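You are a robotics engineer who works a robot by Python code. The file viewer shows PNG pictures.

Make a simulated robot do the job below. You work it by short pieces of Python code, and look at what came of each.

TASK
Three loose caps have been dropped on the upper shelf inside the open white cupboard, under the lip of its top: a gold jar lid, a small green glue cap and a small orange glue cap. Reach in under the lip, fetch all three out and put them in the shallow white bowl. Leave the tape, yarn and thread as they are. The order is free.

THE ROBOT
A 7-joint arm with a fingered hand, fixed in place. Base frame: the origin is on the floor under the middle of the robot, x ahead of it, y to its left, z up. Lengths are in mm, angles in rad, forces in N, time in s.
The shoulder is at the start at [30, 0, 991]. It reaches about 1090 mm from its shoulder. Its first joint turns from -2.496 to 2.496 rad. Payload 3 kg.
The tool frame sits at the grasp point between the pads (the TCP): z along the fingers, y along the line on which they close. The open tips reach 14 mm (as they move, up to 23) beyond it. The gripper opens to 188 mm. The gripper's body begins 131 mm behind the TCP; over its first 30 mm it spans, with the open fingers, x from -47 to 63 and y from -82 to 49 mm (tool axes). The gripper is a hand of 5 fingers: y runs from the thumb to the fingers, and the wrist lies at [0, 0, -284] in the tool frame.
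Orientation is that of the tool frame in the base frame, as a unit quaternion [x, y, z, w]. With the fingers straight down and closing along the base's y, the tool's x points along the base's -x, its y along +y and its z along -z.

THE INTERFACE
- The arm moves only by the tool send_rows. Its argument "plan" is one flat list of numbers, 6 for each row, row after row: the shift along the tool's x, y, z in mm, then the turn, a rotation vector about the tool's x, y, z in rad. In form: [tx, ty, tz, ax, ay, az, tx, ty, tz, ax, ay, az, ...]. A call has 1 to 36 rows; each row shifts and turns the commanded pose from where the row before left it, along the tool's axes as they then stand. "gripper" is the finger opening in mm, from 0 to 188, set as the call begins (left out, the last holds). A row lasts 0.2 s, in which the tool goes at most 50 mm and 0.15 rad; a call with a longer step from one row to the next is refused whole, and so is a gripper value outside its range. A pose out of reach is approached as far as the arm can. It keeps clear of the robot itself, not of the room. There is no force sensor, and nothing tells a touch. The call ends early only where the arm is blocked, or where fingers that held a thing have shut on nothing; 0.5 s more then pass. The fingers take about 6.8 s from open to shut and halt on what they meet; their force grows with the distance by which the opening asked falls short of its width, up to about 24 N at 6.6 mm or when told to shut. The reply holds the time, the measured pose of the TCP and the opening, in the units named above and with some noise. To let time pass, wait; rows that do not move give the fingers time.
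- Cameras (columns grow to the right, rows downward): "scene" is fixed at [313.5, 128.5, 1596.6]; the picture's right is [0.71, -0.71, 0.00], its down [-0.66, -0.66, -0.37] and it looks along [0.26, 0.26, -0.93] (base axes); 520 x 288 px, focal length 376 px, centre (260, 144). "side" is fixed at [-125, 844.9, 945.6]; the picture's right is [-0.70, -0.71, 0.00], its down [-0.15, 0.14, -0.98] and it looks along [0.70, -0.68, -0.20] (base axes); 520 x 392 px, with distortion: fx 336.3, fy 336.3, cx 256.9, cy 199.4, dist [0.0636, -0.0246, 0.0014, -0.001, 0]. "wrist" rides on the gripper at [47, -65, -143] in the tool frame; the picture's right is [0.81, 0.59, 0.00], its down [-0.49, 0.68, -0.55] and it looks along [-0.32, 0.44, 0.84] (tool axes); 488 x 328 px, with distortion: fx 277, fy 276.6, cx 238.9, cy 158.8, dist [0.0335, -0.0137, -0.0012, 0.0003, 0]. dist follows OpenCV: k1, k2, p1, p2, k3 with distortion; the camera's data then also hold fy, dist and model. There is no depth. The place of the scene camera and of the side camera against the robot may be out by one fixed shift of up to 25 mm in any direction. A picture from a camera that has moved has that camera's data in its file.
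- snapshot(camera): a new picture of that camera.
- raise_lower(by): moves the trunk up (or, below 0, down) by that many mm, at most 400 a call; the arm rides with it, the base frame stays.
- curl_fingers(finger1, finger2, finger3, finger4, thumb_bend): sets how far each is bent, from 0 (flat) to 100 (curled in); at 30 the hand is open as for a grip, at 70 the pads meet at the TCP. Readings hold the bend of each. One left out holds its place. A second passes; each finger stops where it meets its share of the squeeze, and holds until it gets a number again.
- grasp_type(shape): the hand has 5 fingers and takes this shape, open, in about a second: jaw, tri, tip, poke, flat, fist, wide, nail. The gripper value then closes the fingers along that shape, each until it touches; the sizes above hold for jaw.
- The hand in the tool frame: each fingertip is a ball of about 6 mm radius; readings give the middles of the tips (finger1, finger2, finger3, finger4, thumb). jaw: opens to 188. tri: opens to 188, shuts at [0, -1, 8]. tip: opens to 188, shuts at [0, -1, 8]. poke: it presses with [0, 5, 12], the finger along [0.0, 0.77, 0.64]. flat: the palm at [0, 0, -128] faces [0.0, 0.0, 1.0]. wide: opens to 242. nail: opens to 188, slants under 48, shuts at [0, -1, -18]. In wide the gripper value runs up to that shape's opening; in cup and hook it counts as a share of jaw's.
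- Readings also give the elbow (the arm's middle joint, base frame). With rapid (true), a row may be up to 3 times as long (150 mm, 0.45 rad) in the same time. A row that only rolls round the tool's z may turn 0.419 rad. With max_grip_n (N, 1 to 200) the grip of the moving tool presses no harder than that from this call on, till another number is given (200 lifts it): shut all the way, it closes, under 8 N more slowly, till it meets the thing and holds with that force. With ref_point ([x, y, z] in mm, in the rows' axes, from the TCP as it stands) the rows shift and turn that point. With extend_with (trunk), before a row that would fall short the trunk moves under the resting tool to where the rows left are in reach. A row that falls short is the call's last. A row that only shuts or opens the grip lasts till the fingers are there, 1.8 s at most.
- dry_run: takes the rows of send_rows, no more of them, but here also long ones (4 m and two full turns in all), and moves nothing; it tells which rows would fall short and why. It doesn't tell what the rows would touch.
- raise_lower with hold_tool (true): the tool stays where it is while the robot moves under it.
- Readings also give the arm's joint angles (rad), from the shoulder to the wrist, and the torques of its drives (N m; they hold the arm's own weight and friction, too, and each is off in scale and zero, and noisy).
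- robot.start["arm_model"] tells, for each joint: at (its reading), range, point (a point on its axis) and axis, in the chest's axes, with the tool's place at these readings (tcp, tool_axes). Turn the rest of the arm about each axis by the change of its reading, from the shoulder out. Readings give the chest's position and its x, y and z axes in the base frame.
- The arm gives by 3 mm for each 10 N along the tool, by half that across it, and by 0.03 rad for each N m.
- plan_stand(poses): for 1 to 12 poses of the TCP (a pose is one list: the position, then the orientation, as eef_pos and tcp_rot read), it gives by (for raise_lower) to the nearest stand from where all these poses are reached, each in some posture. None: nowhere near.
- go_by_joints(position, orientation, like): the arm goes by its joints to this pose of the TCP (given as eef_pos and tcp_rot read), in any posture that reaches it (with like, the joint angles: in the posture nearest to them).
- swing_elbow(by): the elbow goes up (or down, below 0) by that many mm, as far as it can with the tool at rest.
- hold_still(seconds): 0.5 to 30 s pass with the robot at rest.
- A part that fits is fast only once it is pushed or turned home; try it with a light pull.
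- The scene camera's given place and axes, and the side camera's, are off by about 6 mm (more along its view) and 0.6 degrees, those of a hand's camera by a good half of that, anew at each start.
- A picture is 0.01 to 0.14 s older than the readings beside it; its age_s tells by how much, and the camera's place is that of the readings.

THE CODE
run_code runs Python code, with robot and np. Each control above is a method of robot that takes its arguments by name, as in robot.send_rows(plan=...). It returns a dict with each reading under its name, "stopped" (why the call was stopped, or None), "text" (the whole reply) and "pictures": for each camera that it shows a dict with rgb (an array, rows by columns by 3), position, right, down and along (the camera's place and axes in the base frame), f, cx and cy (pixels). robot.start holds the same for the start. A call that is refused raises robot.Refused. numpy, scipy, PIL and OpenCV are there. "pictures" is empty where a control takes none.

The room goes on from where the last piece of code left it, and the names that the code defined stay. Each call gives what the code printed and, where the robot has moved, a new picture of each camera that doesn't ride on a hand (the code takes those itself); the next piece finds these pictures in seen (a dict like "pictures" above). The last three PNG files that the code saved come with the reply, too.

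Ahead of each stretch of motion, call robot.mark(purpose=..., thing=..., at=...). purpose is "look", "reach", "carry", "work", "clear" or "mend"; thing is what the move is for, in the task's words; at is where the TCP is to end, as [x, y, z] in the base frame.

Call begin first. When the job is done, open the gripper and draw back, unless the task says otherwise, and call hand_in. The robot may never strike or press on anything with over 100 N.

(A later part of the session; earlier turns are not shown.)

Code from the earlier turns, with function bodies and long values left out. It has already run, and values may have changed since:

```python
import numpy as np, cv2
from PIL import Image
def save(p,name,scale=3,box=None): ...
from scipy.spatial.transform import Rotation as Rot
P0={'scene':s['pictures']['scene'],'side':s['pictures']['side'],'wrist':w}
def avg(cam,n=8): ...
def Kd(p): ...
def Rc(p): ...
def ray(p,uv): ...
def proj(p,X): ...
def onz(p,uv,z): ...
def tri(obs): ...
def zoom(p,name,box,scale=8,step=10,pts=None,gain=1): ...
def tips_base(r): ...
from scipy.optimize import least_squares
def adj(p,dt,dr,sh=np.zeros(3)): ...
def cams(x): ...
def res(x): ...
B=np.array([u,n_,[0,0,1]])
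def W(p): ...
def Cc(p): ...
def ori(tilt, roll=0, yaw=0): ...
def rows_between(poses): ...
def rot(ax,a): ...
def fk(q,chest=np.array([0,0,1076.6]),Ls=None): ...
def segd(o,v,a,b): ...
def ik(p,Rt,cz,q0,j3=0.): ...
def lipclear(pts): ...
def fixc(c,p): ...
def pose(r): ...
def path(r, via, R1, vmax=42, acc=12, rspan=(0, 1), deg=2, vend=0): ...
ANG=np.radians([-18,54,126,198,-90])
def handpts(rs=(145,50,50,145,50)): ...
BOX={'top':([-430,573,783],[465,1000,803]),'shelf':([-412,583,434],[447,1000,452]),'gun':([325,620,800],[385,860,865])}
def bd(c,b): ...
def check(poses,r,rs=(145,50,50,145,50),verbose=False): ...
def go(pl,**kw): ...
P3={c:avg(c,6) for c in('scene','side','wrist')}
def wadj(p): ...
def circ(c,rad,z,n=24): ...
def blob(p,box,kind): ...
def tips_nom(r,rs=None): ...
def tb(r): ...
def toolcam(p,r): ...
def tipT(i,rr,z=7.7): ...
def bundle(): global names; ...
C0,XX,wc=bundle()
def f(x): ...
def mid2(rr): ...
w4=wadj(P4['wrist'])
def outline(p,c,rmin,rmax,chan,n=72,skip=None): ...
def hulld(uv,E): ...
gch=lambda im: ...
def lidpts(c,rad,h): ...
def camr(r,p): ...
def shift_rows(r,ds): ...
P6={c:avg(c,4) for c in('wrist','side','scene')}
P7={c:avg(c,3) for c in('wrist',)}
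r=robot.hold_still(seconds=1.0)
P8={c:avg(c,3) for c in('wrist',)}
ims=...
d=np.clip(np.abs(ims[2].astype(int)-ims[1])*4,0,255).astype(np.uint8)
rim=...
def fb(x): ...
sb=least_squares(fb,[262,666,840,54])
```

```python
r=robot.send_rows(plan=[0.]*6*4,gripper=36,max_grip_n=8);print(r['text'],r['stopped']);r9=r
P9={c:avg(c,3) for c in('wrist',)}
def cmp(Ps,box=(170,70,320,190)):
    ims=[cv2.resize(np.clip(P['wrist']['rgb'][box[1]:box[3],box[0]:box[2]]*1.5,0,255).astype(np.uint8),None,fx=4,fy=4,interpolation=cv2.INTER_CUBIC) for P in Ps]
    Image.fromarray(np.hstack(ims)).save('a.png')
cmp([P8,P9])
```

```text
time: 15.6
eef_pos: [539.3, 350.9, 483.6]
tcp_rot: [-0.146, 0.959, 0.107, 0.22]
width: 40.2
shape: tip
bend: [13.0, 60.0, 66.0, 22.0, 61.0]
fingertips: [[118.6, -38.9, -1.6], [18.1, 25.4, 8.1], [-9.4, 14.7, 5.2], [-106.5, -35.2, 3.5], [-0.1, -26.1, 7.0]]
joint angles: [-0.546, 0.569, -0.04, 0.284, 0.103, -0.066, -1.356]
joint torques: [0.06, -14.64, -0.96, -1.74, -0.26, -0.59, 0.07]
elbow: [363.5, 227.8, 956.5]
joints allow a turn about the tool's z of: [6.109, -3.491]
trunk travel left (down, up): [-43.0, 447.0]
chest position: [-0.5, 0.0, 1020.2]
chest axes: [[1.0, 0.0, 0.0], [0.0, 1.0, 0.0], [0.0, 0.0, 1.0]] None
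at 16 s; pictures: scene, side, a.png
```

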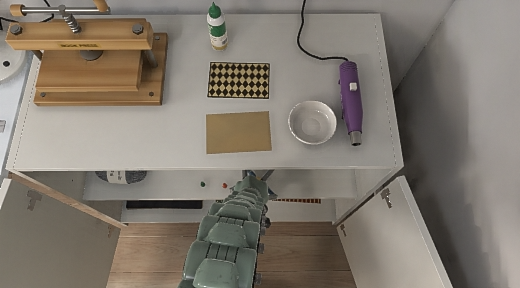

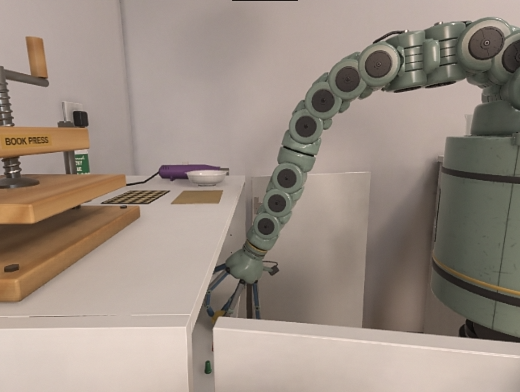

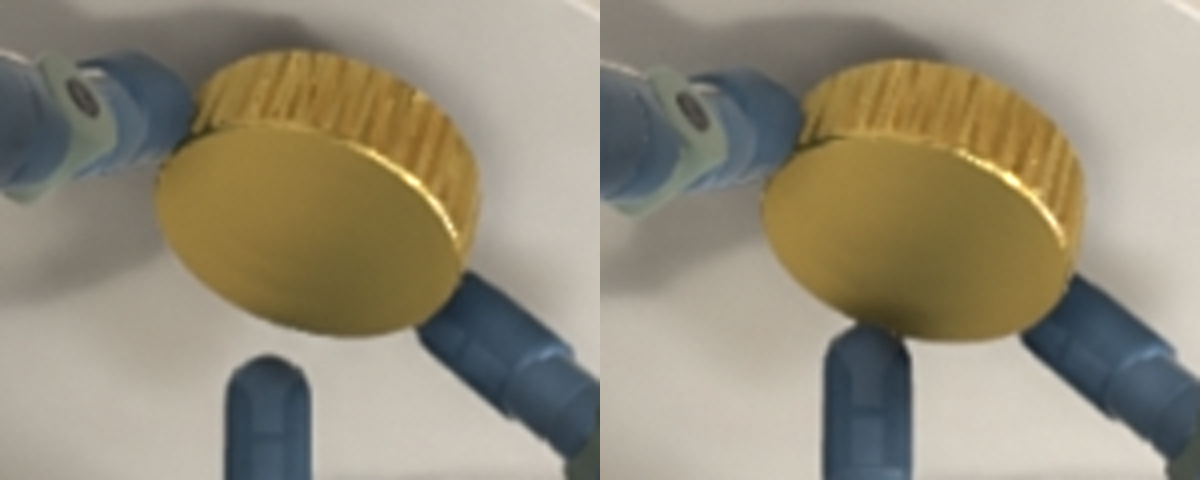

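```python
r=robot.hold_still(seconds=1.0);print(r['text']);r10=r
P10={c:avg(c,3) for c in('wrist',)}
cmp([P9,P10])
rc=camr(r,P10['wrist']);w10=wadj(P10['wrist'])
E=outline(P10['wrist'],(250,119),28,47,gch)
so=least_squares(lambda x:hulld(proj(w10,lidpts(x[:3],23.7,13.7)),E),[134,622,472],loss='soft_l1',f_scale=.3);print(so.x,np.std(so.fun))
p_,R_=pose(rc);lidT=R_.inv().apply(W(so.x)-p_);print('lid in tool',lidT)
bowl=np.array([263.4,670.3,809])
Rb=ori(28,18,-20)
bp=Cc(W(bowl+[3,9,7+40])-Rb.apply(lidT));print(bp)
c0=Cc(rc['eef_pos'])
pl=path(rc,[c0+[0,-50,35],(160,440,660),(200,440,830),(240,560,915),bp+[-5,-25,30],bp],Rb,vmax=38,acc=8,rspan=(.15,.9))
check(pl,r,(125,30,20,135,30),True)
```

```text
time: 16.6
eef_pos: [539.4, 350.9, 483.6]
tcp_rot: [-0.146, 0.959, 0.107, 0.22]
width: 39.5
shape: tip
bend: [13.0, 60.0, 66.0, 25.0, 61.0]
fingertips: [[118.6, -38.9, -1.6], [18.1, 25.4, 8.1], [-9.5, 13.0, 4.7], [-102.6, -32.7, 5.3], [-0.1, -26.1, 7.0]]
joint angles: [-0.546, 0.569, -0.04, 0.284, 0.103, -0.066, -1.356]
joint torques: [0.12, -14.46, -0.59, -1.56, -0.24, -0.52, 0.09]
elbow: [363.5, 227.8, 956.5]
trunk travel left (down, up): [-43.0, 447.0]
chest position: [-0.5, 0.0, 1020.2]
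chest axes: [[1.0, 0.0, 0.0], [0.0, 1.0, 0.0], [0.0, 0.0, 1.0]]
[130.155 625.742 470.513] 0.7476441104557509
lid in tool [10.178  0.207 10.561]
[270.749 681.477 869.839]
[134. 629. 484.] [-0.55  0.57 -0.04  0.28  0.1  -0.07 -1.35] {'top': 164, 'shelf': 11, 'gun': 238, 'body': 336, 'armlip': 40, '-ik': 0}
[134. 625. 487.] [-0.55  0.56 -0.04  0.29  0.09 -0.07 -1.34] {'top': 162, 'shelf': 13, 'gun': 236, 'body': 333, 'armlip': 42, '-ik': 0}
[134. 615. 494.] [-0.54  0.55 -0.04  0.32  0.06 -0.09 -1.31] {'top': 154, 'shelf': 21, 'gun': 230, 'body': 324, 'armlip': 48, '-ik': 0}
[135. 599. 506.] [-0.54  0.53 -0.04  0.35  0.03 -0.11 -1.28] {'top': 142, 'shelf': 33, 'gun': 219, 'body': 309, 'armlip': 56, '-ik': 0}
[137. 578. 524.] [-0.53  0.5  -0.04  0.39 -0.   -0.14 -1.25] {'top': 127, 'shelf': 51, 'gun': 205, 'body': 290, 'armlip': 66, '-ik': 0}
[140. 553. 548.] [-0.51  0.46 -0.04  0.44 -0.03 -0.17 -1.24] {'top': 112, 'shelf': 79, 'gun': 186, 'body': 267, 'armlip': 80, '-ik': 0}
[144. 526. 573.] [-0.5   0.43 -0.04  0.49 -0.05 -0.2  -1.23] {'top': 98, 'shelf': 113, 'gun': 170, 'body': 244, 'armlip': 102, '-ik': 0}
[149. 500. 600.] [-0.48  0.39 -0.04  0.53 -0.07 -0.22 -1.23] {'top': 86, 'shelf': 149, 'gun': 155, 'body': 222, 'armlip': 127, '-ik': 0}
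[154. 477. 628.] [-0.45  0.36 -0.04  0.57 -0.09 -0.24 -1.22] {'top': 75, 'shelf': 185, 'gun': 143, 'body': 203, 'armlip': 151, '-ik': 0}
[161. 459. 660.] [-0.43  0.32 -0.04  0.6  -0.12 -0.24 -1.22] {'top': 65, 'shelf': 221, 'gun': 129, 'body': 189, 'armlip': 174, '-ik': 0}
[168. 447. 694.] [-0.4   0.27 -0.04  0.63 -0.15 -0.23 -1.21] {'top': 56, 'shelf': 257, 'gun': 119, 'body': 181, 'armlip': 196, '-ik': 0}
[177. 441. 730.] [-0.37  0.23 -0.04  0.64 -0.19 -0.2  -1.17] {'top': 57, 'shelf': 291, 'gun': 114, 'body': 179, 'armlip': 216, '-ik': 0}
[185. 441. 766.] [-0.36  0.19 -0.04  0.64 -0.26 -0.16 -1.12] {'top': 62, 'shelf': 323, 'gun': 111, 'body': 183, 'armlip': 234, '-ik': 0}
[195. 448. 801.] [-0.34  0.15 -0.03  0.62 -0.37 -0.1  -1.01] {'top': 77, 'shelf': 352, 'gun': 102, 'body': 192, 'armlip': 250, '-ik': 0}
[205. 463. 834.] [-0.34  0.13 -0.    0.6  -0.54 -0.05 -0.86] {'top': 86, 'shelf': 378, 'gun': 91, 'body': 209, 'armlip': 262, '-ik': 0}
[215. 486. 861.] [-0.37  0.13  0.06  0.56 -0.47  0.01 -0.98] {'top': 78, 'shelf': 398, 'gun': 84, 'body': 232, 'armlip': 268, '-ik': 0}
[225. 515. 882.] [-0.4   0.14  0.07  0.52 -0.33  0.06 -1.11] {'top': 73, 'shelf': 411, 'gun': 82, 'body': 261, 'armlip': 270, '-ik': 0}
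[235. 547. 899.] [-0.43  0.16  0.08  0.47 -0.25  0.11 -1.17] {'top': 74, 'shelf': 413, 'gun': 88, 'body': 292, 'armlip': 270, '-ik': 0}
[245. 579. 908.] [-0.46  0.18  0.08  0.42 -0.21  0.14 -1.2 ] {'top': 80, 'shelf': 412, 'gun': 72, 'body': 325, 'armlip': 267, '-ik': 0}
[253. 608. 907.] [-0.48  0.21  0.08  0.37 -0.18  0.17 -1.21] {'top': 80, 'shelf': 405, 'gun': 50, 'body': 354, 'armlip': 260, '-ik': 0}
[259. 633. 902.] [-0.5   0.24  0.08  0.34 -0.16  0.19 -1.23] {'top': 57, 'shelf': 395, 'gun': 37, 'body': 378, 'armlip': 250, '-ik': 0}
[264. 652. 894.] [-0.51  0.27  0.08  0.31 -0.14  0.2  -1.24] {'top': 38, 'shelf': 385, 'gun': 29, 'body': 397, 'armlip': 240, '-ik': 0}
[267. 665. 885.] [-0.52  0.29  0.08  0.29 -0.12  0.21 -1.25] {'top': 23, 'shelf': 375, 'gun': 24, 'body': 411, 'armlip': 231, '-ik': 0}
[269. 675. 877.] [-0.52  0.3   0.08  0.27 -0.11  0.22 -1.26] {'top': 13, 'shelf': 367, 'gun': 20, 'body': 420, 'armlip': 223, '-ik': 0}
[270. 680. 872.] [-0.52  0.31  0.08  0.26 -0.11  0.22 -1.26] {'top': 7, 'shelf': 361, 'gun': 17, 'body': 425, 'armlip': 218, '-ik': 0}
[271. 681. 870.] [-0.52  0.31  0.08  0.26 -0.1   0.22 -1.26] {'top': 5, 'shelf': 359, 'gun': 17, 'body': 427, 'armlip': 216, '-ik': 0}
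25 rows; max 37.2 0.016 {'top': np.float64(4.8), 'shelf': np.float64(10.8), 'gun': np.float64(16.6), 'body': np.float64(178.8), 'armlip': np.float64(39.7), '-ik': np.float64(-0.0)}
every row is in reach
at 17 s; pictures: scene, side, a.png
```

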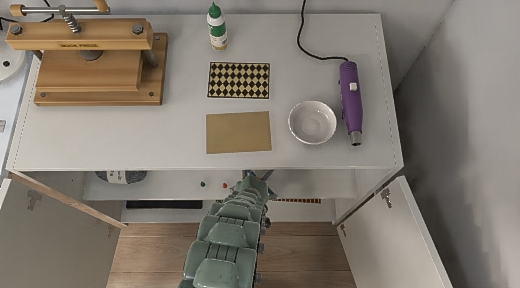

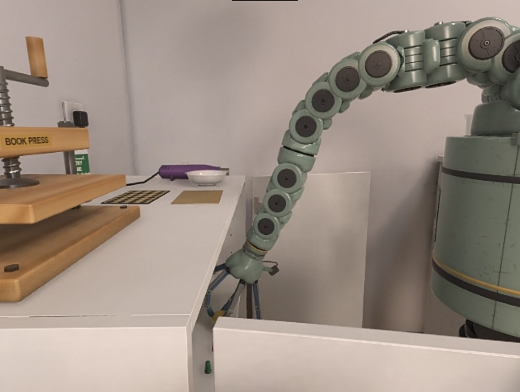

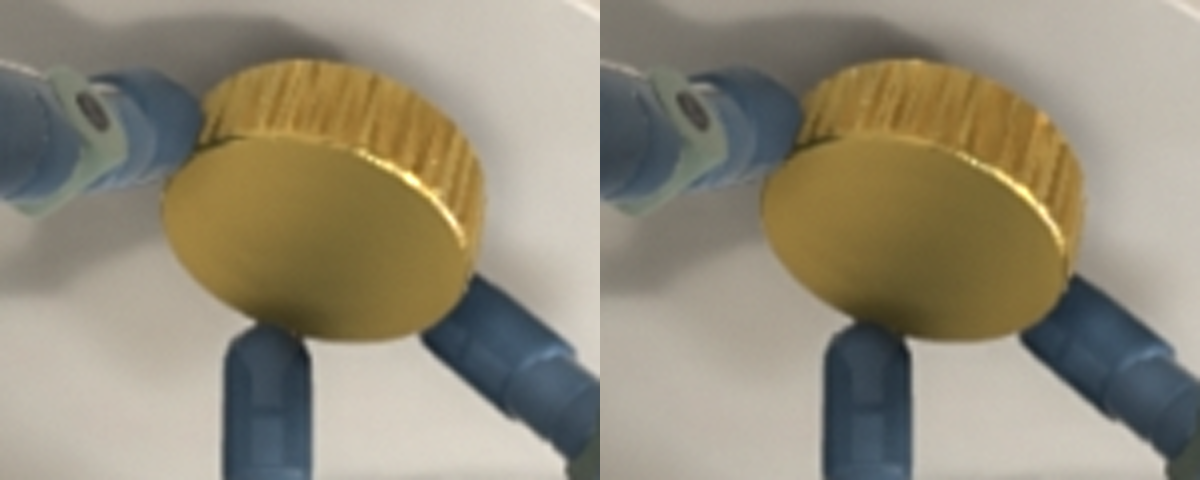

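```python
gn=tri([(C0['scene'],(356,143.5)),(C0['wrist'],(185,118)),(C0['side'],(228,171.5))]);gb=tri([(C0['scene'],(348,62)),(C0['wrist'],(180,207)),(C0['side'],(159.5,171))])
print(Cc(gn[0]),gn[1],Cc(gb[0]),gb[1]);GA,GB=Cc(gn[0]),Cc(gb[0])
print('switch',Cc(tri([(C0['scene'],(352.5,86)),(C0['wrist'],(179,186.5))])[0]))
def finger(a,rr,z):
    # knuckle places from the pictures (r,z): flat, bend 30, nearly shut
    k1=[np.interp(rr,[10,45,100,146],[58,68,77,90]),np.interp(rr,[10,45,100,146],[-62,-66,-72,-84])]
    k2=[np.interp(rr,[10,45,100,146],[30,58,95,126]),np.interp(rr,[10,45,100,146],[-19,-20,-25,-47])]
    K=np.array([[38,-128],k1,k2,[rr,z]]);Q=np.concatenate([p+(q-p)*np.linspace(0,1,7)[:,None] for p,q in zip(K[:-1],K[1:])])
    return np.c_[Q[:,0]*np.cos(a),Q[:,0]*np.sin(a),Q[:,1]]
def handpts(rs):
    return np.concatenate([finger(a,rr,np.interp(rr,[100,108,123,137,146],[7.7,5,-1.5,-11,-19])) for a,rr in zip(ANG,rs)]+[[[56,-77,-150],[47,-65,-135],[50,-70,-170]]])
prof=np.array([[0,808],[22,808.5],[34,812],[43,817],[49,826],[53,835],[56,835]])
prof=np.concatenate([p+(q-p)*np.linspace(0,1,10)[:,None] for p,q in zip(prof[:-1],prof[1:])])
BOX.pop('gun',None)
def dists(X):
    c=Cc(X);d={k:bd(c,b)-7 for k,b in BOX.items()}
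    t=np.clip((c-GA)@(GB-GA)/np.sum((GB-GA)**2),0,1);d['gun']=np.linalg.norm(c-GA-t[:,None]*(GB-GA),axis=1).min()-28-7
    rz=np.c_[np.hypot(c[:,0]-bowl[0],c[:,1]-bowl[1]),c[:,2]];d['bowl']=np.linalg.norm(rz[:,None]-prof[None],axis=2).min()-6.5
    return d
def check(poses,r,rs,verbose=False):
    q=np.array(r['joint angles']);cz=r['chest position'][2];H=handpts(rs);m={}
    for p,R in poses:
        d=dists(R.apply(H)+p)
        q,e=ik(p,R,cz,q,q[2]);d['armlip']=lipclear(fk(q,np.array([0,0,cz]))[0][:-1])-45;d['-ik']=-e
        if verbose:print(Cc(p).round(),q.round(2),{k:round(v) for k,v in d.items()})
        for k in d:m[k]=min(m.get(k,1e9),round(float(d[k]),1))
    rw=np.array(rows_between(poses)).reshape(-1,6)
    print(len(rw),'rows; max',np.linalg.norm(rw[:,:3],axis=1).max().round(1),np.linalg.norm(rw[:,3:],axis=1).max().round(3),m)
    print(robot.dry_run(plan=rows_between(poses))['text'].split('\n')[0])
lidrim=R_.inv().apply(circ(so.x,23.7,so.x[2]-6.85,36)-p_)
def gap(X):
    c=Cc(X);return (c[:,2]-np.interp(np.hypot(c[:,0]-bowl[0],c[:,1]-bowl[1]),prof[:,0],prof[:,1])).min()
for t in(14,18,22):
  for yaw in(0,8,16):
    Rb=ori(t,18,yaw);p=W(bowl+[0,-11,10])-Rb.apply(lidT);p[2]+=2-gap(Rb.apply(lidrim)+p)
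    print(t,yaw,Cc(p).round(1),[{k:round(v) for k,v in dists(Rb.apply(handpts(rs))+p).items() if k!='shelf'} for rs in((123,31,15,100,26),(146,36,36,146,36))])
```

```text
[359.774 619.015 825.631] [0.611822794530006, 0.5751686113345437, 0.09483072355329619] [360.591 829.966 827.947] [1.7789437449519574, 1.42881547114558, 0.9768087381488694]
switch [358.593 748.094 856.869]
14 0 [266.7 666.1 835.3] [{'top': 15, 'gun': 5, 'bowl': 6}, {'top': 15, 'gun': 16, 'bowl': -1}]
14 8 [265.8 666.5 835.3] [{'top': 15, 'gun': 17, 'bowl': 7}, {'top': 15, 'gun': 15, 'bowl': 0}]
14 16 [264.7 666.7 835.3] [{'top': 16, 'gun': 22, 'bowl': 6}, {'top': 15, 'gun': 15, 'bowl': 2}]
18 0 [266.7 665.2 834.2] [{'top': 14, 'gun': 8, 'bowl': 5}, {'top': 13, 'gun': 15, 'bowl': -2}]
18 8 [265.9 665.6 834.2] [{'top': 14, 'gun': 18, 'bowl': 5}, {'top': 13, 'gun': 14, 'bowl': -1}]
18 16 [265.  665.9 834.2] [{'top': 14, 'gun': 20, 'bowl': 4}, {'top': 13, 'gun': 13, 'bowl': 0}]
22 0 [266.7 664.3 833. ] [{'top': 12, 'gun': 10, 'bowl': 3}, {'top': 12, 'gun': 14, 'bowl': -4}]
22 8 [266.  664.7 833.1] [{'top': 12, 'gun': 19, 'bowl': 3}, {'top': 12, 'gun': 12, 'bowl': -3}]
22 16 [265.2 665.  833.1] [{'top': 12, 'gun': 18, 'bowl': 2}, {'top': 12, 'gun': 11, 'bowl': -2}]
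at 17 s; pictures: none, as the robot has not moved
```

```python
Rb=ori(16,18,10);bpW=W(bowl+[0,-9,10])-Rb.apply(lidT);bpW[2]+=2-gap(Rb.apply(lidrim)+bpW);bp=Cc(bpW);print(bp)
print([{k:round(v) for k,v in dists(Rb.apply(handpts(rs))+bpW).items()} for rs in((123,31,15,100,26),(146,34,34,146,34))])
pl=path(rc,[c0+[0,-50,35],(160,440,660),(205,440,830),(245,560,925),bp+[-2,-12,62],bp+[0,0,24]],Rb,vmax=38,acc=8,rspan=(.2,.85))
check(pl,r,(123,31,15,105,26),True)
```

```text
[265.592 668.117 834.814]
[{'top': 15, 'shelf': 348, 'gun': 20, 'bowl': 6}, {'top': 15, 'shelf': 362, 'gun': 16, 'bowl': 2}]
[134. 629. 484.] [-0.55  0.57 -0.04  0.28  0.1  -0.07 -1.35] {'top': 164, 'shelf': 17, 'gun': 265, 'bowl': 219, 'armlip': 45, '-ik': 0}
[134. 625. 487.] [-0.55  0.56 -0.04  0.29  0.09 -0.07 -1.34] {'top': 162, 'shelf': 20, 'gun': 264, 'bowl': 218, 'armlip': 47, '-ik': 0}
[134. 615. 494.] [-0.54  0.55 -0.04  0.32  0.06 -0.09 -1.31] {'top': 154, 'shelf': 27, 'gun': 259, 'bowl': 214, 'armlip': 53, '-ik': 0}
[135. 599. 507.] [-0.54  0.53 -0.04  0.35  0.03 -0.11 -1.28] {'top': 142, 'shelf': 39, 'gun': 250, 'bowl': 208, 'armlip': 61, '-ik': 0}
[137. 578. 524.] [-0.53  0.5  -0.04  0.39 -0.   -0.14 -1.25] {'top': 127, 'shelf': 57, 'gun': 237, 'bowl': 199, 'armlip': 71, '-ik': 0}
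[140. 552. 548.] [-0.51  0.46 -0.04  0.44 -0.03 -0.17 -1.24] {'top': 112, 'shelf': 86, 'gun': 221, 'bowl': 188, 'armlip': 86, '-ik': 0}
[144. 525. 574.] [-0.49  0.43 -0.04  0.49 -0.06 -0.2  -1.23] {'top': 106, 'shelf': 121, 'gun': 208, 'bowl': 176, 'armlip': 107, '-ik': 0}
[149. 499. 600.] [-0.46  0.39 -0.04  0.53 -0.11 -0.22 -1.24] {'top': 100, 'shelf': 157, 'gun': 195, 'bowl': 169, 'armlip': 131, '-ik': 0}
[155. 477. 629.] [-0.42  0.35 -0.04  0.56 -0.16 -0.22 -1.25] {'top': 92, 'shelf': 194, 'gun': 181, 'bowl': 159, 'armlip': 153, '-ik': 0}
[162. 459. 661.] [-0.38  0.31 -0.04  0.59 -0.24 -0.2  -1.25] {'top': 81, 'shelf': 231, 'gun': 167, 'bowl': 147, 'armlip': 175, '-ik': 0}
[170. 446. 695.] [-0.34  0.27 -0.04  0.6  -0.35 -0.17 -1.22] {'top': 69, 'shelf': 267, 'gun': 151, 'bowl': 134, 'armlip': 195, '-ik': 0}
[179. 440. 731.] [-0.3   0.23 -0.03  0.6  -0.55 -0.13 -1.11] {'top': 53, 'shelf': 301, 'gun': 132, 'bowl': 116, 'armlip': 214, '-ik': 0}
[188. 441. 767.] [-0.27  0.19 -0.01  0.59 -0.97 -0.08 -0.77] {'top': 45, 'shelf': 334, 'gun': 115, 'bowl': 95, 'armlip': 232, '-ik': 0}
[199. 448. 802.] [-0.3   0.17  0.15  0.56 -0.43  0.03 -1.55] {'top': 42, 'shelf': 364, 'gun': 100, 'bowl': 77, 'armlip': 248, '-ik': 0}
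[209. 462. 835.] [-0.33  0.16  0.17  0.52 -0.27  0.1  -1.74] {'top': 54, 'shelf': 390, 'gun': 88, 'bowl': 64, 'armlip': 262, '-ik': 0}
[219. 484. 863.] [-0.37  0.16  0.17  0.47 -0.2   0.17 -1.82] {'top': 75, 'shelf': 411, 'gun': 81, 'bowl': 59, 'armlip': 272, '-ik': 0}
[229. 512. 886.] [-0.42  0.18  0.17  0.41 -0.15  0.24 -1.86] {'top': 87, 'shelf': 427, 'gun': 80, 'bowl': 67, 'armlip': 279, '-ik': 0}
[238. 543. 904.] [-0.47  0.21  0.17  0.34 -0.12  0.3  -1.9 ] {'top': 90, 'shelf': 441, 'gun': 87, 'bowl': 82, 'armlip': 285, '-ik': 0}
[247. 576. 914.] [-0.52  0.25  0.17  0.27 -0.08  0.35 -1.93] {'top': 94, 'shelf': 443, 'gun': 89, 'bowl': 73, 'armlip': 287, '-ik': 0}
[254. 605. 912.] [-0.55  0.29  0.17  0.21 -0.04  0.39 -1.95] {'top': 92, 'shelf': 434, 'gun': 77, 'bowl': 62, 'armlip': 281, '-ik': 0}
[258. 629. 903.] [-0.58  0.33  0.17  0.16 -0.01  0.42 -1.96] {'top': 83, 'shelf': 420, 'gun': 67, 'bowl': 51, 'armlip': 271, '-ik': 0}
[262. 647. 891.] [-0.59  0.36  0.17  0.12  0.02  0.44 -1.96] {'top': 64, 'shelf': 406, 'gun': 57, 'bowl': 40, 'armlip': 259, '-ik': 0}
[264. 658. 879.] [-0.6   0.39  0.17  0.09  0.05  0.45 -1.96] {'top': 47, 'shelf': 393, 'gun': 48, 'bowl': 31, 'armlip': 247, '-ik': 0}
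[265. 664. 868.] [-0.6   0.4   0.17  0.08  0.06  0.46 -1.96] {'top': 35, 'shelf': 382, 'gun': 41, 'bowl': 25, 'armlip': 237, '-ik': 0}
[265. 667. 862.] [-0.6   0.41  0.17  0.08  0.07  0.46 -1.97] {'top': 28, 'shelf': 375, 'gun': 36, 'bowl': 22, 'armlip': 230, '-ik': 0}
[266. 668. 859.] [-0.6   0.41  0.17  0.07  0.07  0.46 -1.97] {'top': 26, 'shelf': 372, 'gun': 34, 'bowl': 21, 'armlip': 227, '-ik': 0}
25 rows; max 37.3 0.041 {'top': 25.6, 'shelf': 16.9, 'gun': 34.1, 'bowl': 20.8, 'armlip': 44.7, '-ik': -0.0}
every row is in reach
at 17 s; pictures: scene, side
```

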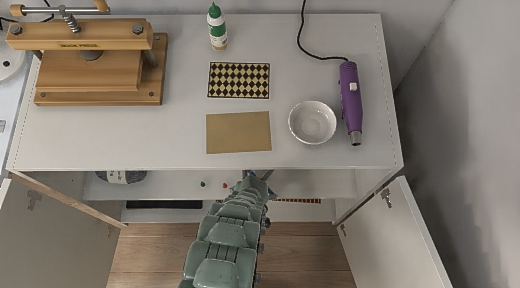

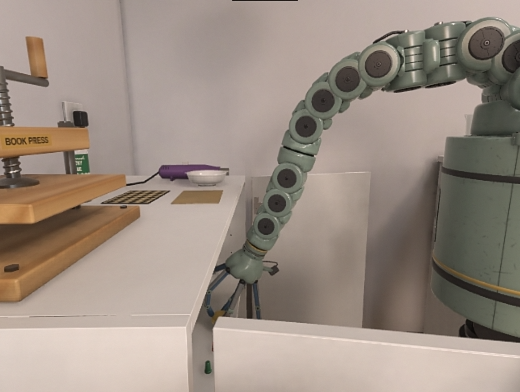

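```python
pl=path(rc,[c0+[0,-50,35],(160,450,660),(200,450,830),(245,560,925),bp+[-2,-12,62],bp+[0,0,24]],Rb,vmax=38,acc=8,rspan=(.4,.93))
check(pl,r,(123,31,15,105,26))
assert 'every row' in robot.dry_run(plan=rows_between(pl))['text']
robot.mark(purpose='carry',thing='gold jar lid',at=[float(x) for x in bpW])
r=go(pl);r11=r
P11={c:avg(c,3) for c in('wrist','side')}
rc=camr(r,P11['wrist']);w11=wadj(P11['wrist']);print(Cc(rc['eef_pos']))
zoom(w11,'a.png',(90,0,410,260),4,pts=np.r_[proj(w11,circ(bowl,55.7,835,36)),proj(w11,circ(bowl,22,808,18)),proj(C0['T'],lidrim[::2])],step=20)
zoom(P11['side'],'b.png',(150,100,280,200),9,pts=proj(C0['side'],tips_base(rc)))
```

```text
25 rows; max 36.8 0.051 {'top': 25.6, 'shelf': 16.9, 'gun': 34.1, 'bowl': 20.8, 'armlip': 44.7, '-ik': -0.0}
every row is in reach
time: 22.1
eef_pos: [659.2, 283.3, 859.6]
tcp_rot: [-0.315, 0.938, 0.086, 0.114]
width: 40.6
shape: tip
bend: [13.0, 60.0, 66.0, 25.0, 61.0]
fingertips: [[118.6, -38.9, -1.6], [18.5, 24.1, 7.8], [-9.5, 13.0, 4.7], [-102.6, -32.7, 5.3], [-0.1, -26.1, 7.0]]
joint angles: [-0.782, 0.436, 0.295, 0.026, 0.056, 0.492, -2.03]
joint torques: [-0.51, -15.58, -2.01, -4.65, 0.05, -0.16, 0.03]
elbow: [406.2, 162.7, 1186.5]
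joints allow a turn about the tool's z of: [4.887, -1.047]
trunk travel left (down, up): [-43.0, 447.0]
chest position: [-0.5, 0.0, 1020.0]
chest axes: [[1.0, 0.0, 0.0], [0.0, 1.0, 0.0], [0.0, 0.0, 1.0]]
stopped None TCP [266.772 666.06  859.6  ] err [-0.616 -2.29   0.786] 0.00782173544840703
[266.455 665.54  859.741]
at 22 s; pictures: scene, side, a.png, b.png
```

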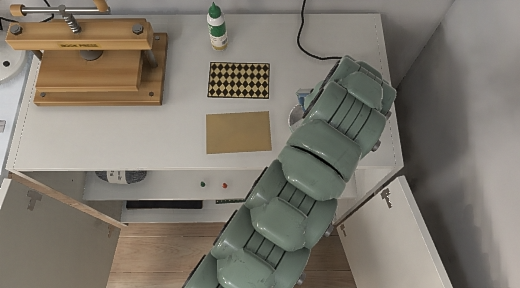

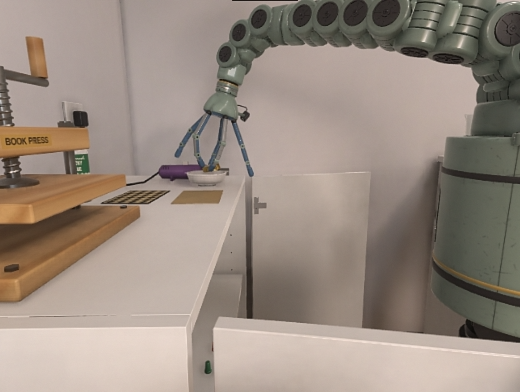

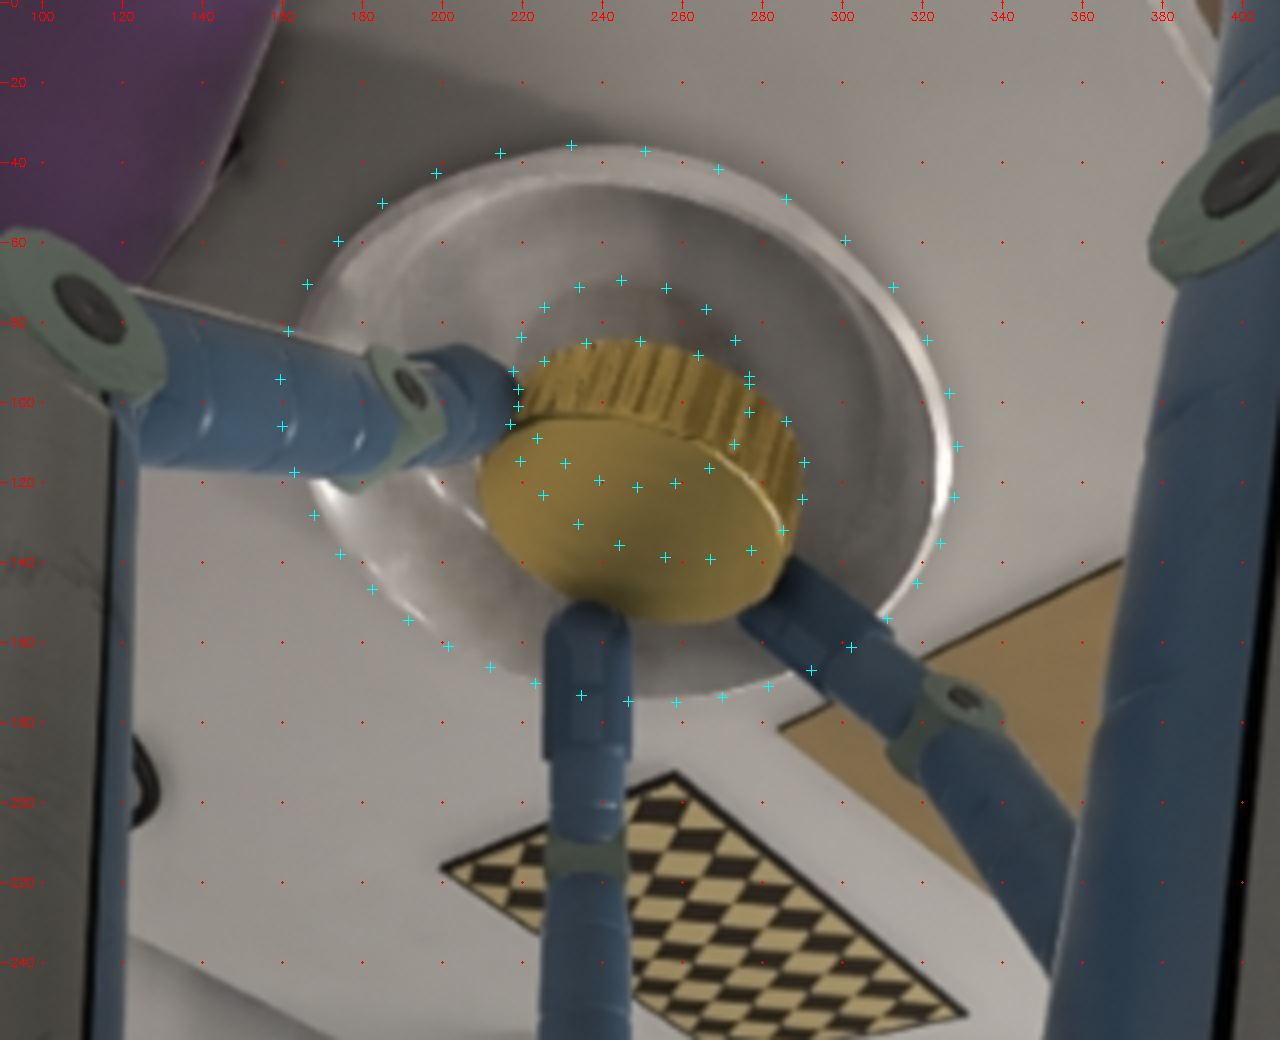

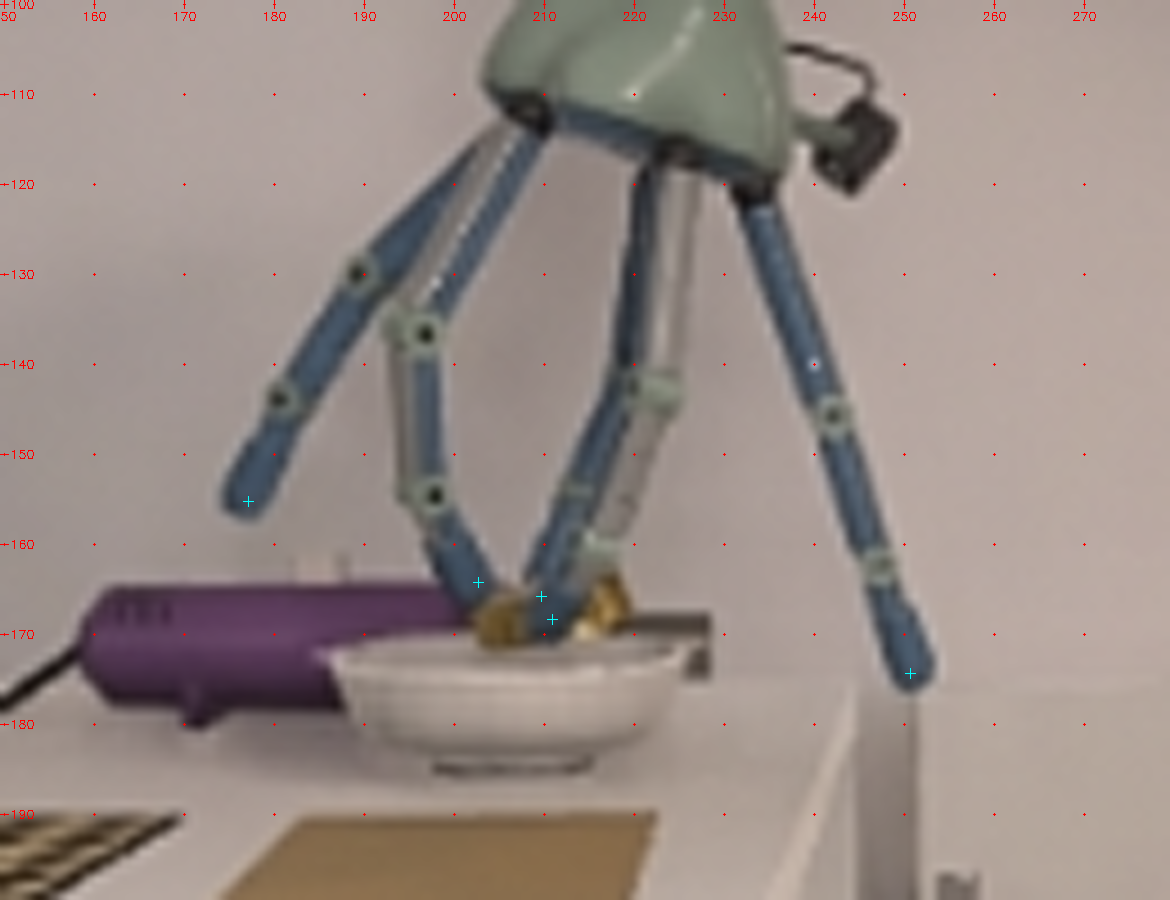

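```python
pl=path(rc,[bp+[0,-1,0]],Rb,vmax=10,acc=8)
r=go(pl)
robot.mark(purpose='clear',thing='gold jar lid',at=[float(x) for x in bpW])
r=robot.send_rows(plan=[0.]*6,gripper=57);print(r['text'],r['stopped']);r12=r
P12={c:avg(c,3) for c in('wrist','side')}
rc=camr(r,P12['wrist']);w12=wadj(P12['wrist']);print(Cc(rc['eef_pos']))
zoom(w12,'a.png',(90,0,410,260),4,pts=np.r_[proj(w12,circ(bowl,55.7,835,36)),proj(C0['T'],lidrim[::2])],step=20)
zoom(P12['side'],'b.png',(150,100,280,200),9,pts=proj(C0['side'],tips_base(rc)))
```

```text
time: 23.7
eef_pos: [659.3, 285.2, 834.5]
tcp_rot: [-0.314, 0.939, 0.082, 0.113]
width: 40.1
shape: tip
bend: [13.0, 60.0, 66.0, 25.0, 61.0]
fingertips: [[118.6, -38.9, -1.6], [17.1, 24.4, 6.3], [-9.5, 13.0, 4.7], [-102.6, -32.7, 5.3], [0.0, -27.1, 8.0]]
joint angles: [-0.808, 0.452, 0.311, 0.028, 0.068, 0.478, -2.035]
joint torques: [-0.2, -14.31, -2.63, -2.63, 0.15, 0.19, 0.11]
elbow: [412.4, 171.2, 1168.5]
joints allow a turn about the tool's z of: [5.061, -1.047]
trunk travel left (down, up): [-43.0, 447.0]
chest position: [0.4, 0.1, 1018.1]
chest axes: [[1.0, 0.0, -0.0001], [0.0, 1.0, 0.0001], [0.0001, -0.0001, 1.0]]
stopped None TCP [265.501 667.476 834.5  ] err [ 0.19   0.319 -0.314] 0.0034479021545409353
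time: 25.2
eef_pos: [659.7, 286.2, 834.7]
tcp_rot: [-0.315, 0.939, 0.083, 0.113]
width: 57.9
shape: tip
bend: [0.0, 57.0, 58.0, 0.0, 58.0]
fingertips: [[138.0, -44.7, -18.6], [22.1, 30.2, 8.2], [-19.6, 27.3, 7.7], [-138.0, -44.4, -18.2], [-0.1, -33.6, 6.5]]
joint angles: [-0.806, 0.452, 0.309, 0.026, 0.07, 0.48, -2.033]
joint torques: [0.62, -10.6, -1.55, 0.14, -0.18, 0.92, 0.06]
elbow: [411.5, 166.7, 1167.2]
joints allow a turn about the tool's z of: [5.061, -1.047]
trunk travel left (down, up): [-43.0, 447.0]
chest position: [0.2, 0.2, 1018.2]
chest axes: [[1.0, 0.0, 0.0001], [0.0, 1.0, 0.0], [-0.0001, 0.0, 1.0]] None
[265.536 666.618 834.345]
at 25 s; pictures: scene, side, a.png, b.png
```

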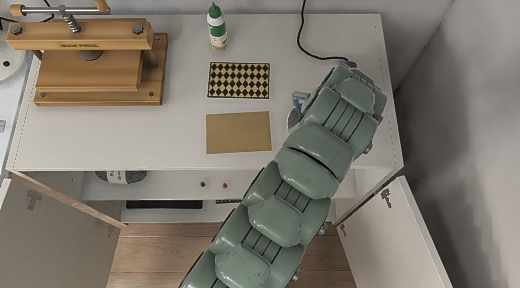

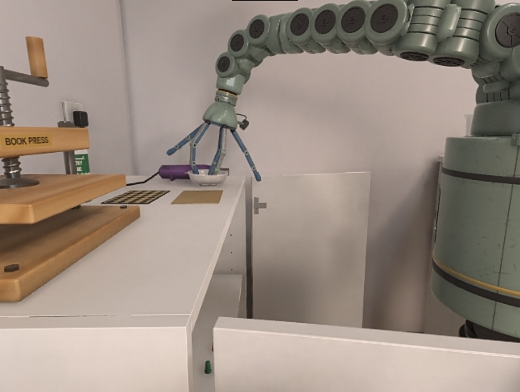

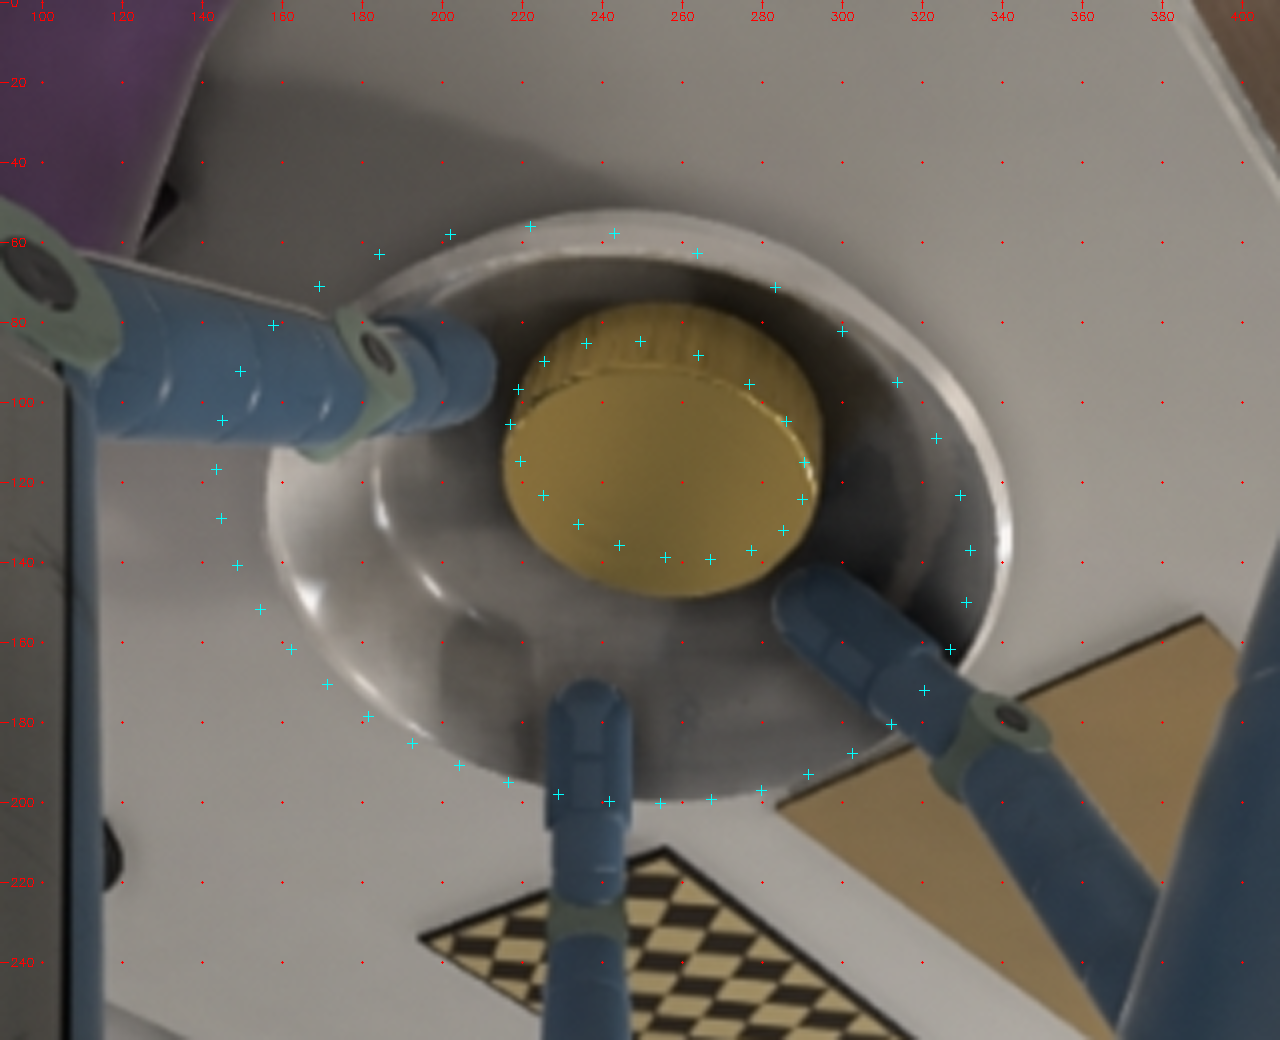

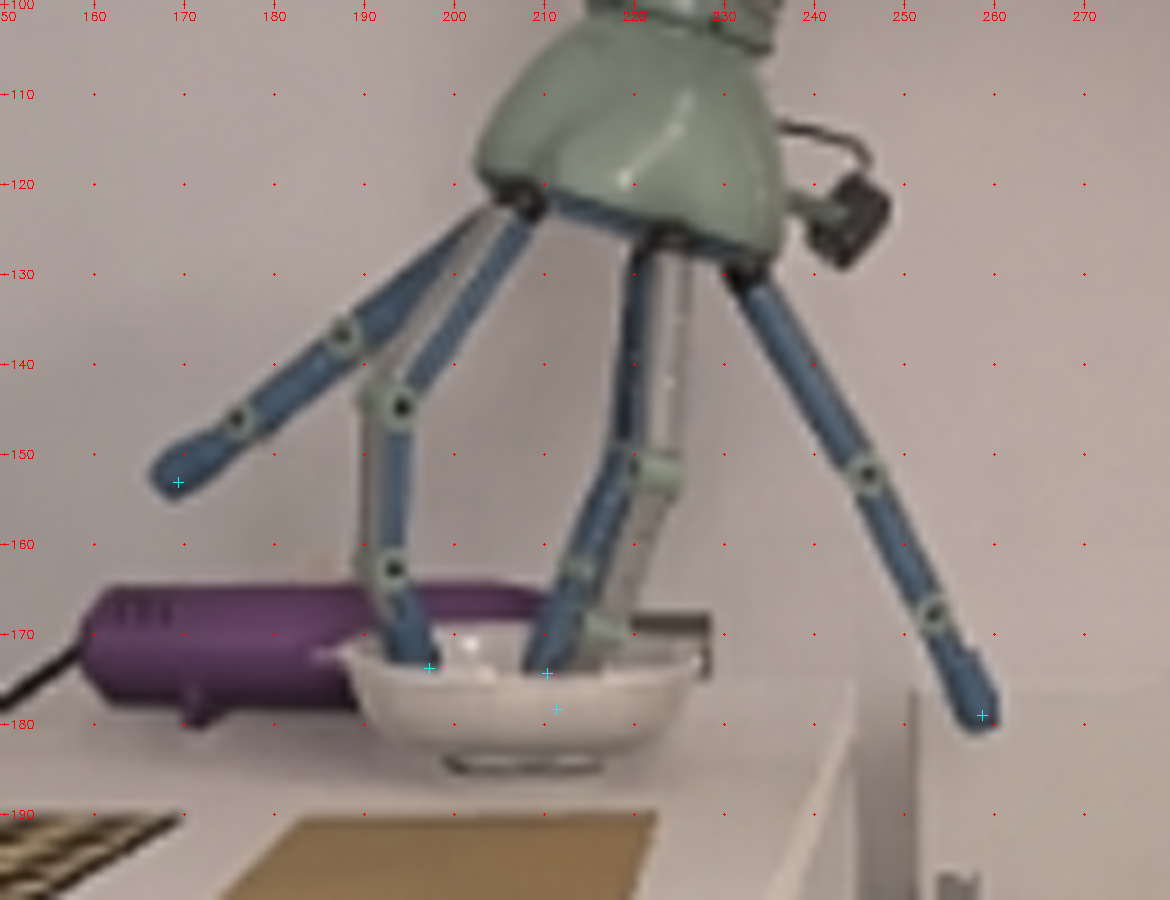

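```python
Eb=np.array([(156,125),(160,143),(172,164),(192,183),(216,194.5),(258,199.7),(290,196),(308,190),(334,160),(342.5,133),(337,106),(320,83),(300,67.5),(275,56),(245,51.5),(215,55.5),(190,68)])
def rimp(x):
    a=np.linspace(0,2*np.pi,90,endpoint=False);Q=np.c_[55*np.cos(a),55*np.sin(a),0*a]
    return (B.T@(Rot.from_rotvec([x[3],x[4],0]).apply(Q)+x[:3]).T).T
sb=least_squares(lambda x:hulld(proj(w12,rimp(x)),Eb),[258,668,835,0,0],x_scale=[1,1,1,.02,.02]);print(sb.x,sb.fun.std());print(Cc(tips_base(rc)))
w3=wadj(P3['wrist'])
print('top',Cc(tri([(w4,(377,180.7)),(w3,(282,157.8))])[0]),'base',Cc(tri([(w4,(377.6,154.5)),(w3,(284.6,144.2))])[0]))
print(Cc(onz(w4,(377.6,154.5),449)),Cc(onz(w3,(284.6,144.2),449)),Cc(onz(w4,(377,180.7),471)),Cc(onz(w3,(282,157.8),471)))
Ro=ori(26,0,0);oc=np.array([34.6,625.3,462.5]);op=Cc(W(oc)-Ro.apply([0,0,7.5]));print(op)
c0=Cc(rc['eef_pos'])
pl=path(rc,[c0+[0,0,40],c0+[-12,-45,88],(170,432,860),(70,445,680),(36,560,525),op+[0,-12,22]],Ro,vmax=42,acc=8,rspan=(.1,.85))
check(pl,r,(146,35,35,146,35),True)
```

```text
[258.675 665.453 832.159   0.09    0.013] 0.844137726278685
[[290.305 524.164 812.406]
 [232.061 651.643 823.261]
 [241.077 690.919 834.379]
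 [330.546 787.638 884.089]
 [298.438 664.141 825.262]]
top [ 34.698 625.521 470.64 ] base [ 35.393 624.842 449.592]
[ 35.643 624.276 449.   ] [ 34.616 626.723 449.   ] [ 35.371 624.677 471.   ] [ 34.732 625.546 471.   ]
[ 34.6   622.012 469.241]
[266. 667. 834.] [-0.8   0.45  0.31  0.03  0.06  0.48 -2.03] {'top': 14, 'shelf': 362, 'gun': 15, 'bowl': 1, 'armlip': 203, '-ik': 0}
[266. 667. 839.] [-0.81  0.45  0.31  0.03  0.06  0.48 -2.03] {'top': 19, 'shelf': 366, 'gun': 17, 'bowl': 3, 'armlip': 207, '-ik': 0}
[265. 666. 851.] [-0.81  0.44  0.31  0.02  0.05  0.49 -2.03] {'top': 31, 'shelf': 378, 'gun': 24, 'bowl': 10, 'armlip': 219, '-ik': 0}
[264. 661. 870.] [-0.81  0.43  0.31  0.03  0.03  0.5  -2.02] {'top': 50, 'shelf': 398, 'gun': 35, 'bowl': 22, 'armlip': 239, '-ik': 0}
[261. 648. 894.] [-0.81  0.38  0.31  0.06 -0.05  0.49 -2.01] {'top': 74, 'shelf': 424, 'gun': 52, 'bowl': 42, 'armlip': 262, '-ik': 0}
[251. 619. 908.] [-0.78  0.31  0.31  0.16 -0.18  0.43 -1.96] {'top': 88, 'shelf': 442, 'gun': 69, 'bowl': 57, 'armlip': 277, '-ik': 0}
[235. 581. 906.] [-0.72  0.24  0.31  0.26 -0.3   0.35 -1.88] {'top': 85, 'shelf': 439, 'gun': 86, 'bowl': 63, 'armlip': 278, '-ik': 0}
[220. 545. 897.] [-0.65  0.19  0.31  0.34 -0.41  0.29 -1.79] {'top': 82, 'shelf': 433, 'gun': 109, 'bowl': 82, 'armlip': 278, '-ik': 0}
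[203. 509. 884.] [-0.57  0.16  0.3   0.42 -0.52  0.24 -1.69] {'top': 85, 'shelf': 426, 'gun': 115, 'bowl': 101, 'armlip': 279, '-ik': 0}
[185. 478. 866.] [-0.49  0.13  0.3   0.49 -0.67  0.18 -1.54] {'top': 89, 'shelf': 415, 'gun': 119, 'bowl': 86, 'armlip': 278, '-ik': 0}
[164. 454. 840.] [-0.44  0.13  0.28  0.55 -0.92  0.12 -1.29] {'top': 92, 'shelf': 397, 'gun': 129, 'bowl': 76, 'armlip': 271, '-ik': 0}
[142. 441. 808.] [-0.43  0.14  0.27  0.59 -1.51  0.08 -0.7 ] {'top': 63, 'shelf': 371, 'gun': 143, 'bowl': 74, 'armlip': 257, '-ik': 0}
[122. 438. 773.] [-0.45  0.17  0.3   0.61 -2.22  0.11 -0.04] {'top': 33, 'shelf': 340, 'gun': 159, 'bowl': 80, 'armlip': 236, '-ik': 0}
[102. 443. 737.] [-0.5   0.21  0.32  0.62 -2.6   0.15  0.31] {'top': 6, 'shelf': 306, 'gun': 179, 'bowl': 95, 'armlip': 213, '-ik': 0}
[ 86. 452. 701.] [-0.57  0.25  0.33  0.62 -2.81  0.18  0.52] {'top': 5, 'shelf': 269, 'gun': 200, 'bowl': 117, 'armlip': 190, '-ik': 0}
[ 71. 465. 665.] [-0.67  0.3   0.45  0.6  -2.86  0.21  0.39] {'top': 26, 'shelf': 231, 'gun': 223, 'bowl': 141, 'armlip': 165, '-ik': 0}
[ 60. 484. 630.] [-0.85  0.33  0.63  0.55 -2.86  0.21  0.16] {'top': 49, 'shelf': 192, 'gun': 245, 'bowl': 163, 'armlip': 139, '-ik': -3}
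[ 52. 506. 598.] [-1.06  0.36  0.63  0.49 -2.86  0.16  0.31] {'top': 70, 'shelf': 154, 'gun': 265, 'bowl': 185, 'armlip': 110, '-ik': -10}
[ 46. 527. 571.] [-1.24  0.39  0.63  0.42 -2.86  0.1   0.46] {'top': 90, 'shelf': 120, 'gun': 283, 'bowl': 202, 'armlip': 86, '-ik': -16}
[ 42. 547. 548.] [-1.4   0.43  0.63  0.37 -2.86  0.05  0.62] {'top': 107, 'shelf': 92, 'gun': 298, 'bowl': 219, 'armlip': 67, '-ik': -23}
[ 39. 564. 530.] [-1.49  0.47  0.6   0.33 -2.86  0.02  0.79] {'top': 120, 'shelf': 67, 'gun': 311, 'bowl': 232, 'armlip': 53, '-ik': -32}
[ 37. 580. 515.] [-1.63  0.56  0.63  0.27 -1.61 -0.09 -0.29] {'top': 131, 'shelf': 47, 'gun': 314, 'bowl': 242, 'armlip': 67, '-ik': 0}
[ 36. 592. 505.] [-1.67  0.6   0.61  0.24 -1.75 -0.11  0.  ] {'top': 141, 'shelf': 33, 'gun': 315, 'bowl': 250, 'armlip': 60, '-ik': 0}
[ 35. 602. 497.] [-1.71  0.64  0.59  0.21 -1.82 -0.13  0.19] {'top': 148, 'shelf': 25, 'gun': 315, 'bowl': 255, 'armlip': 55, '-ik': 0}
[ 35. 608. 493.] [-1.69  0.65  0.57  0.2  -1.83 -0.14  0.24] {'top': 152, 'shelf': 21, 'gun': 316, 'bowl': 258, 'armlip': 51, '-ik': 0}
[ 35. 610. 491.] [-1.67  0.65  0.56  0.2  -1.84 -0.13  0.25] {'top': 154, 'shelf': 19, 'gun': 316, 'bowl': 259, 'armlip': 50, '-ik': 0}
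25 rows; max 41.0 0.022 {'top': 4.6, 'shelf': 19.3, 'gun': 14.7, 'bowl': 0.6, 'armlip': 49.7, '-ik': -31.7}
every row is in reach
at 25 s; pictures: scene, side
```

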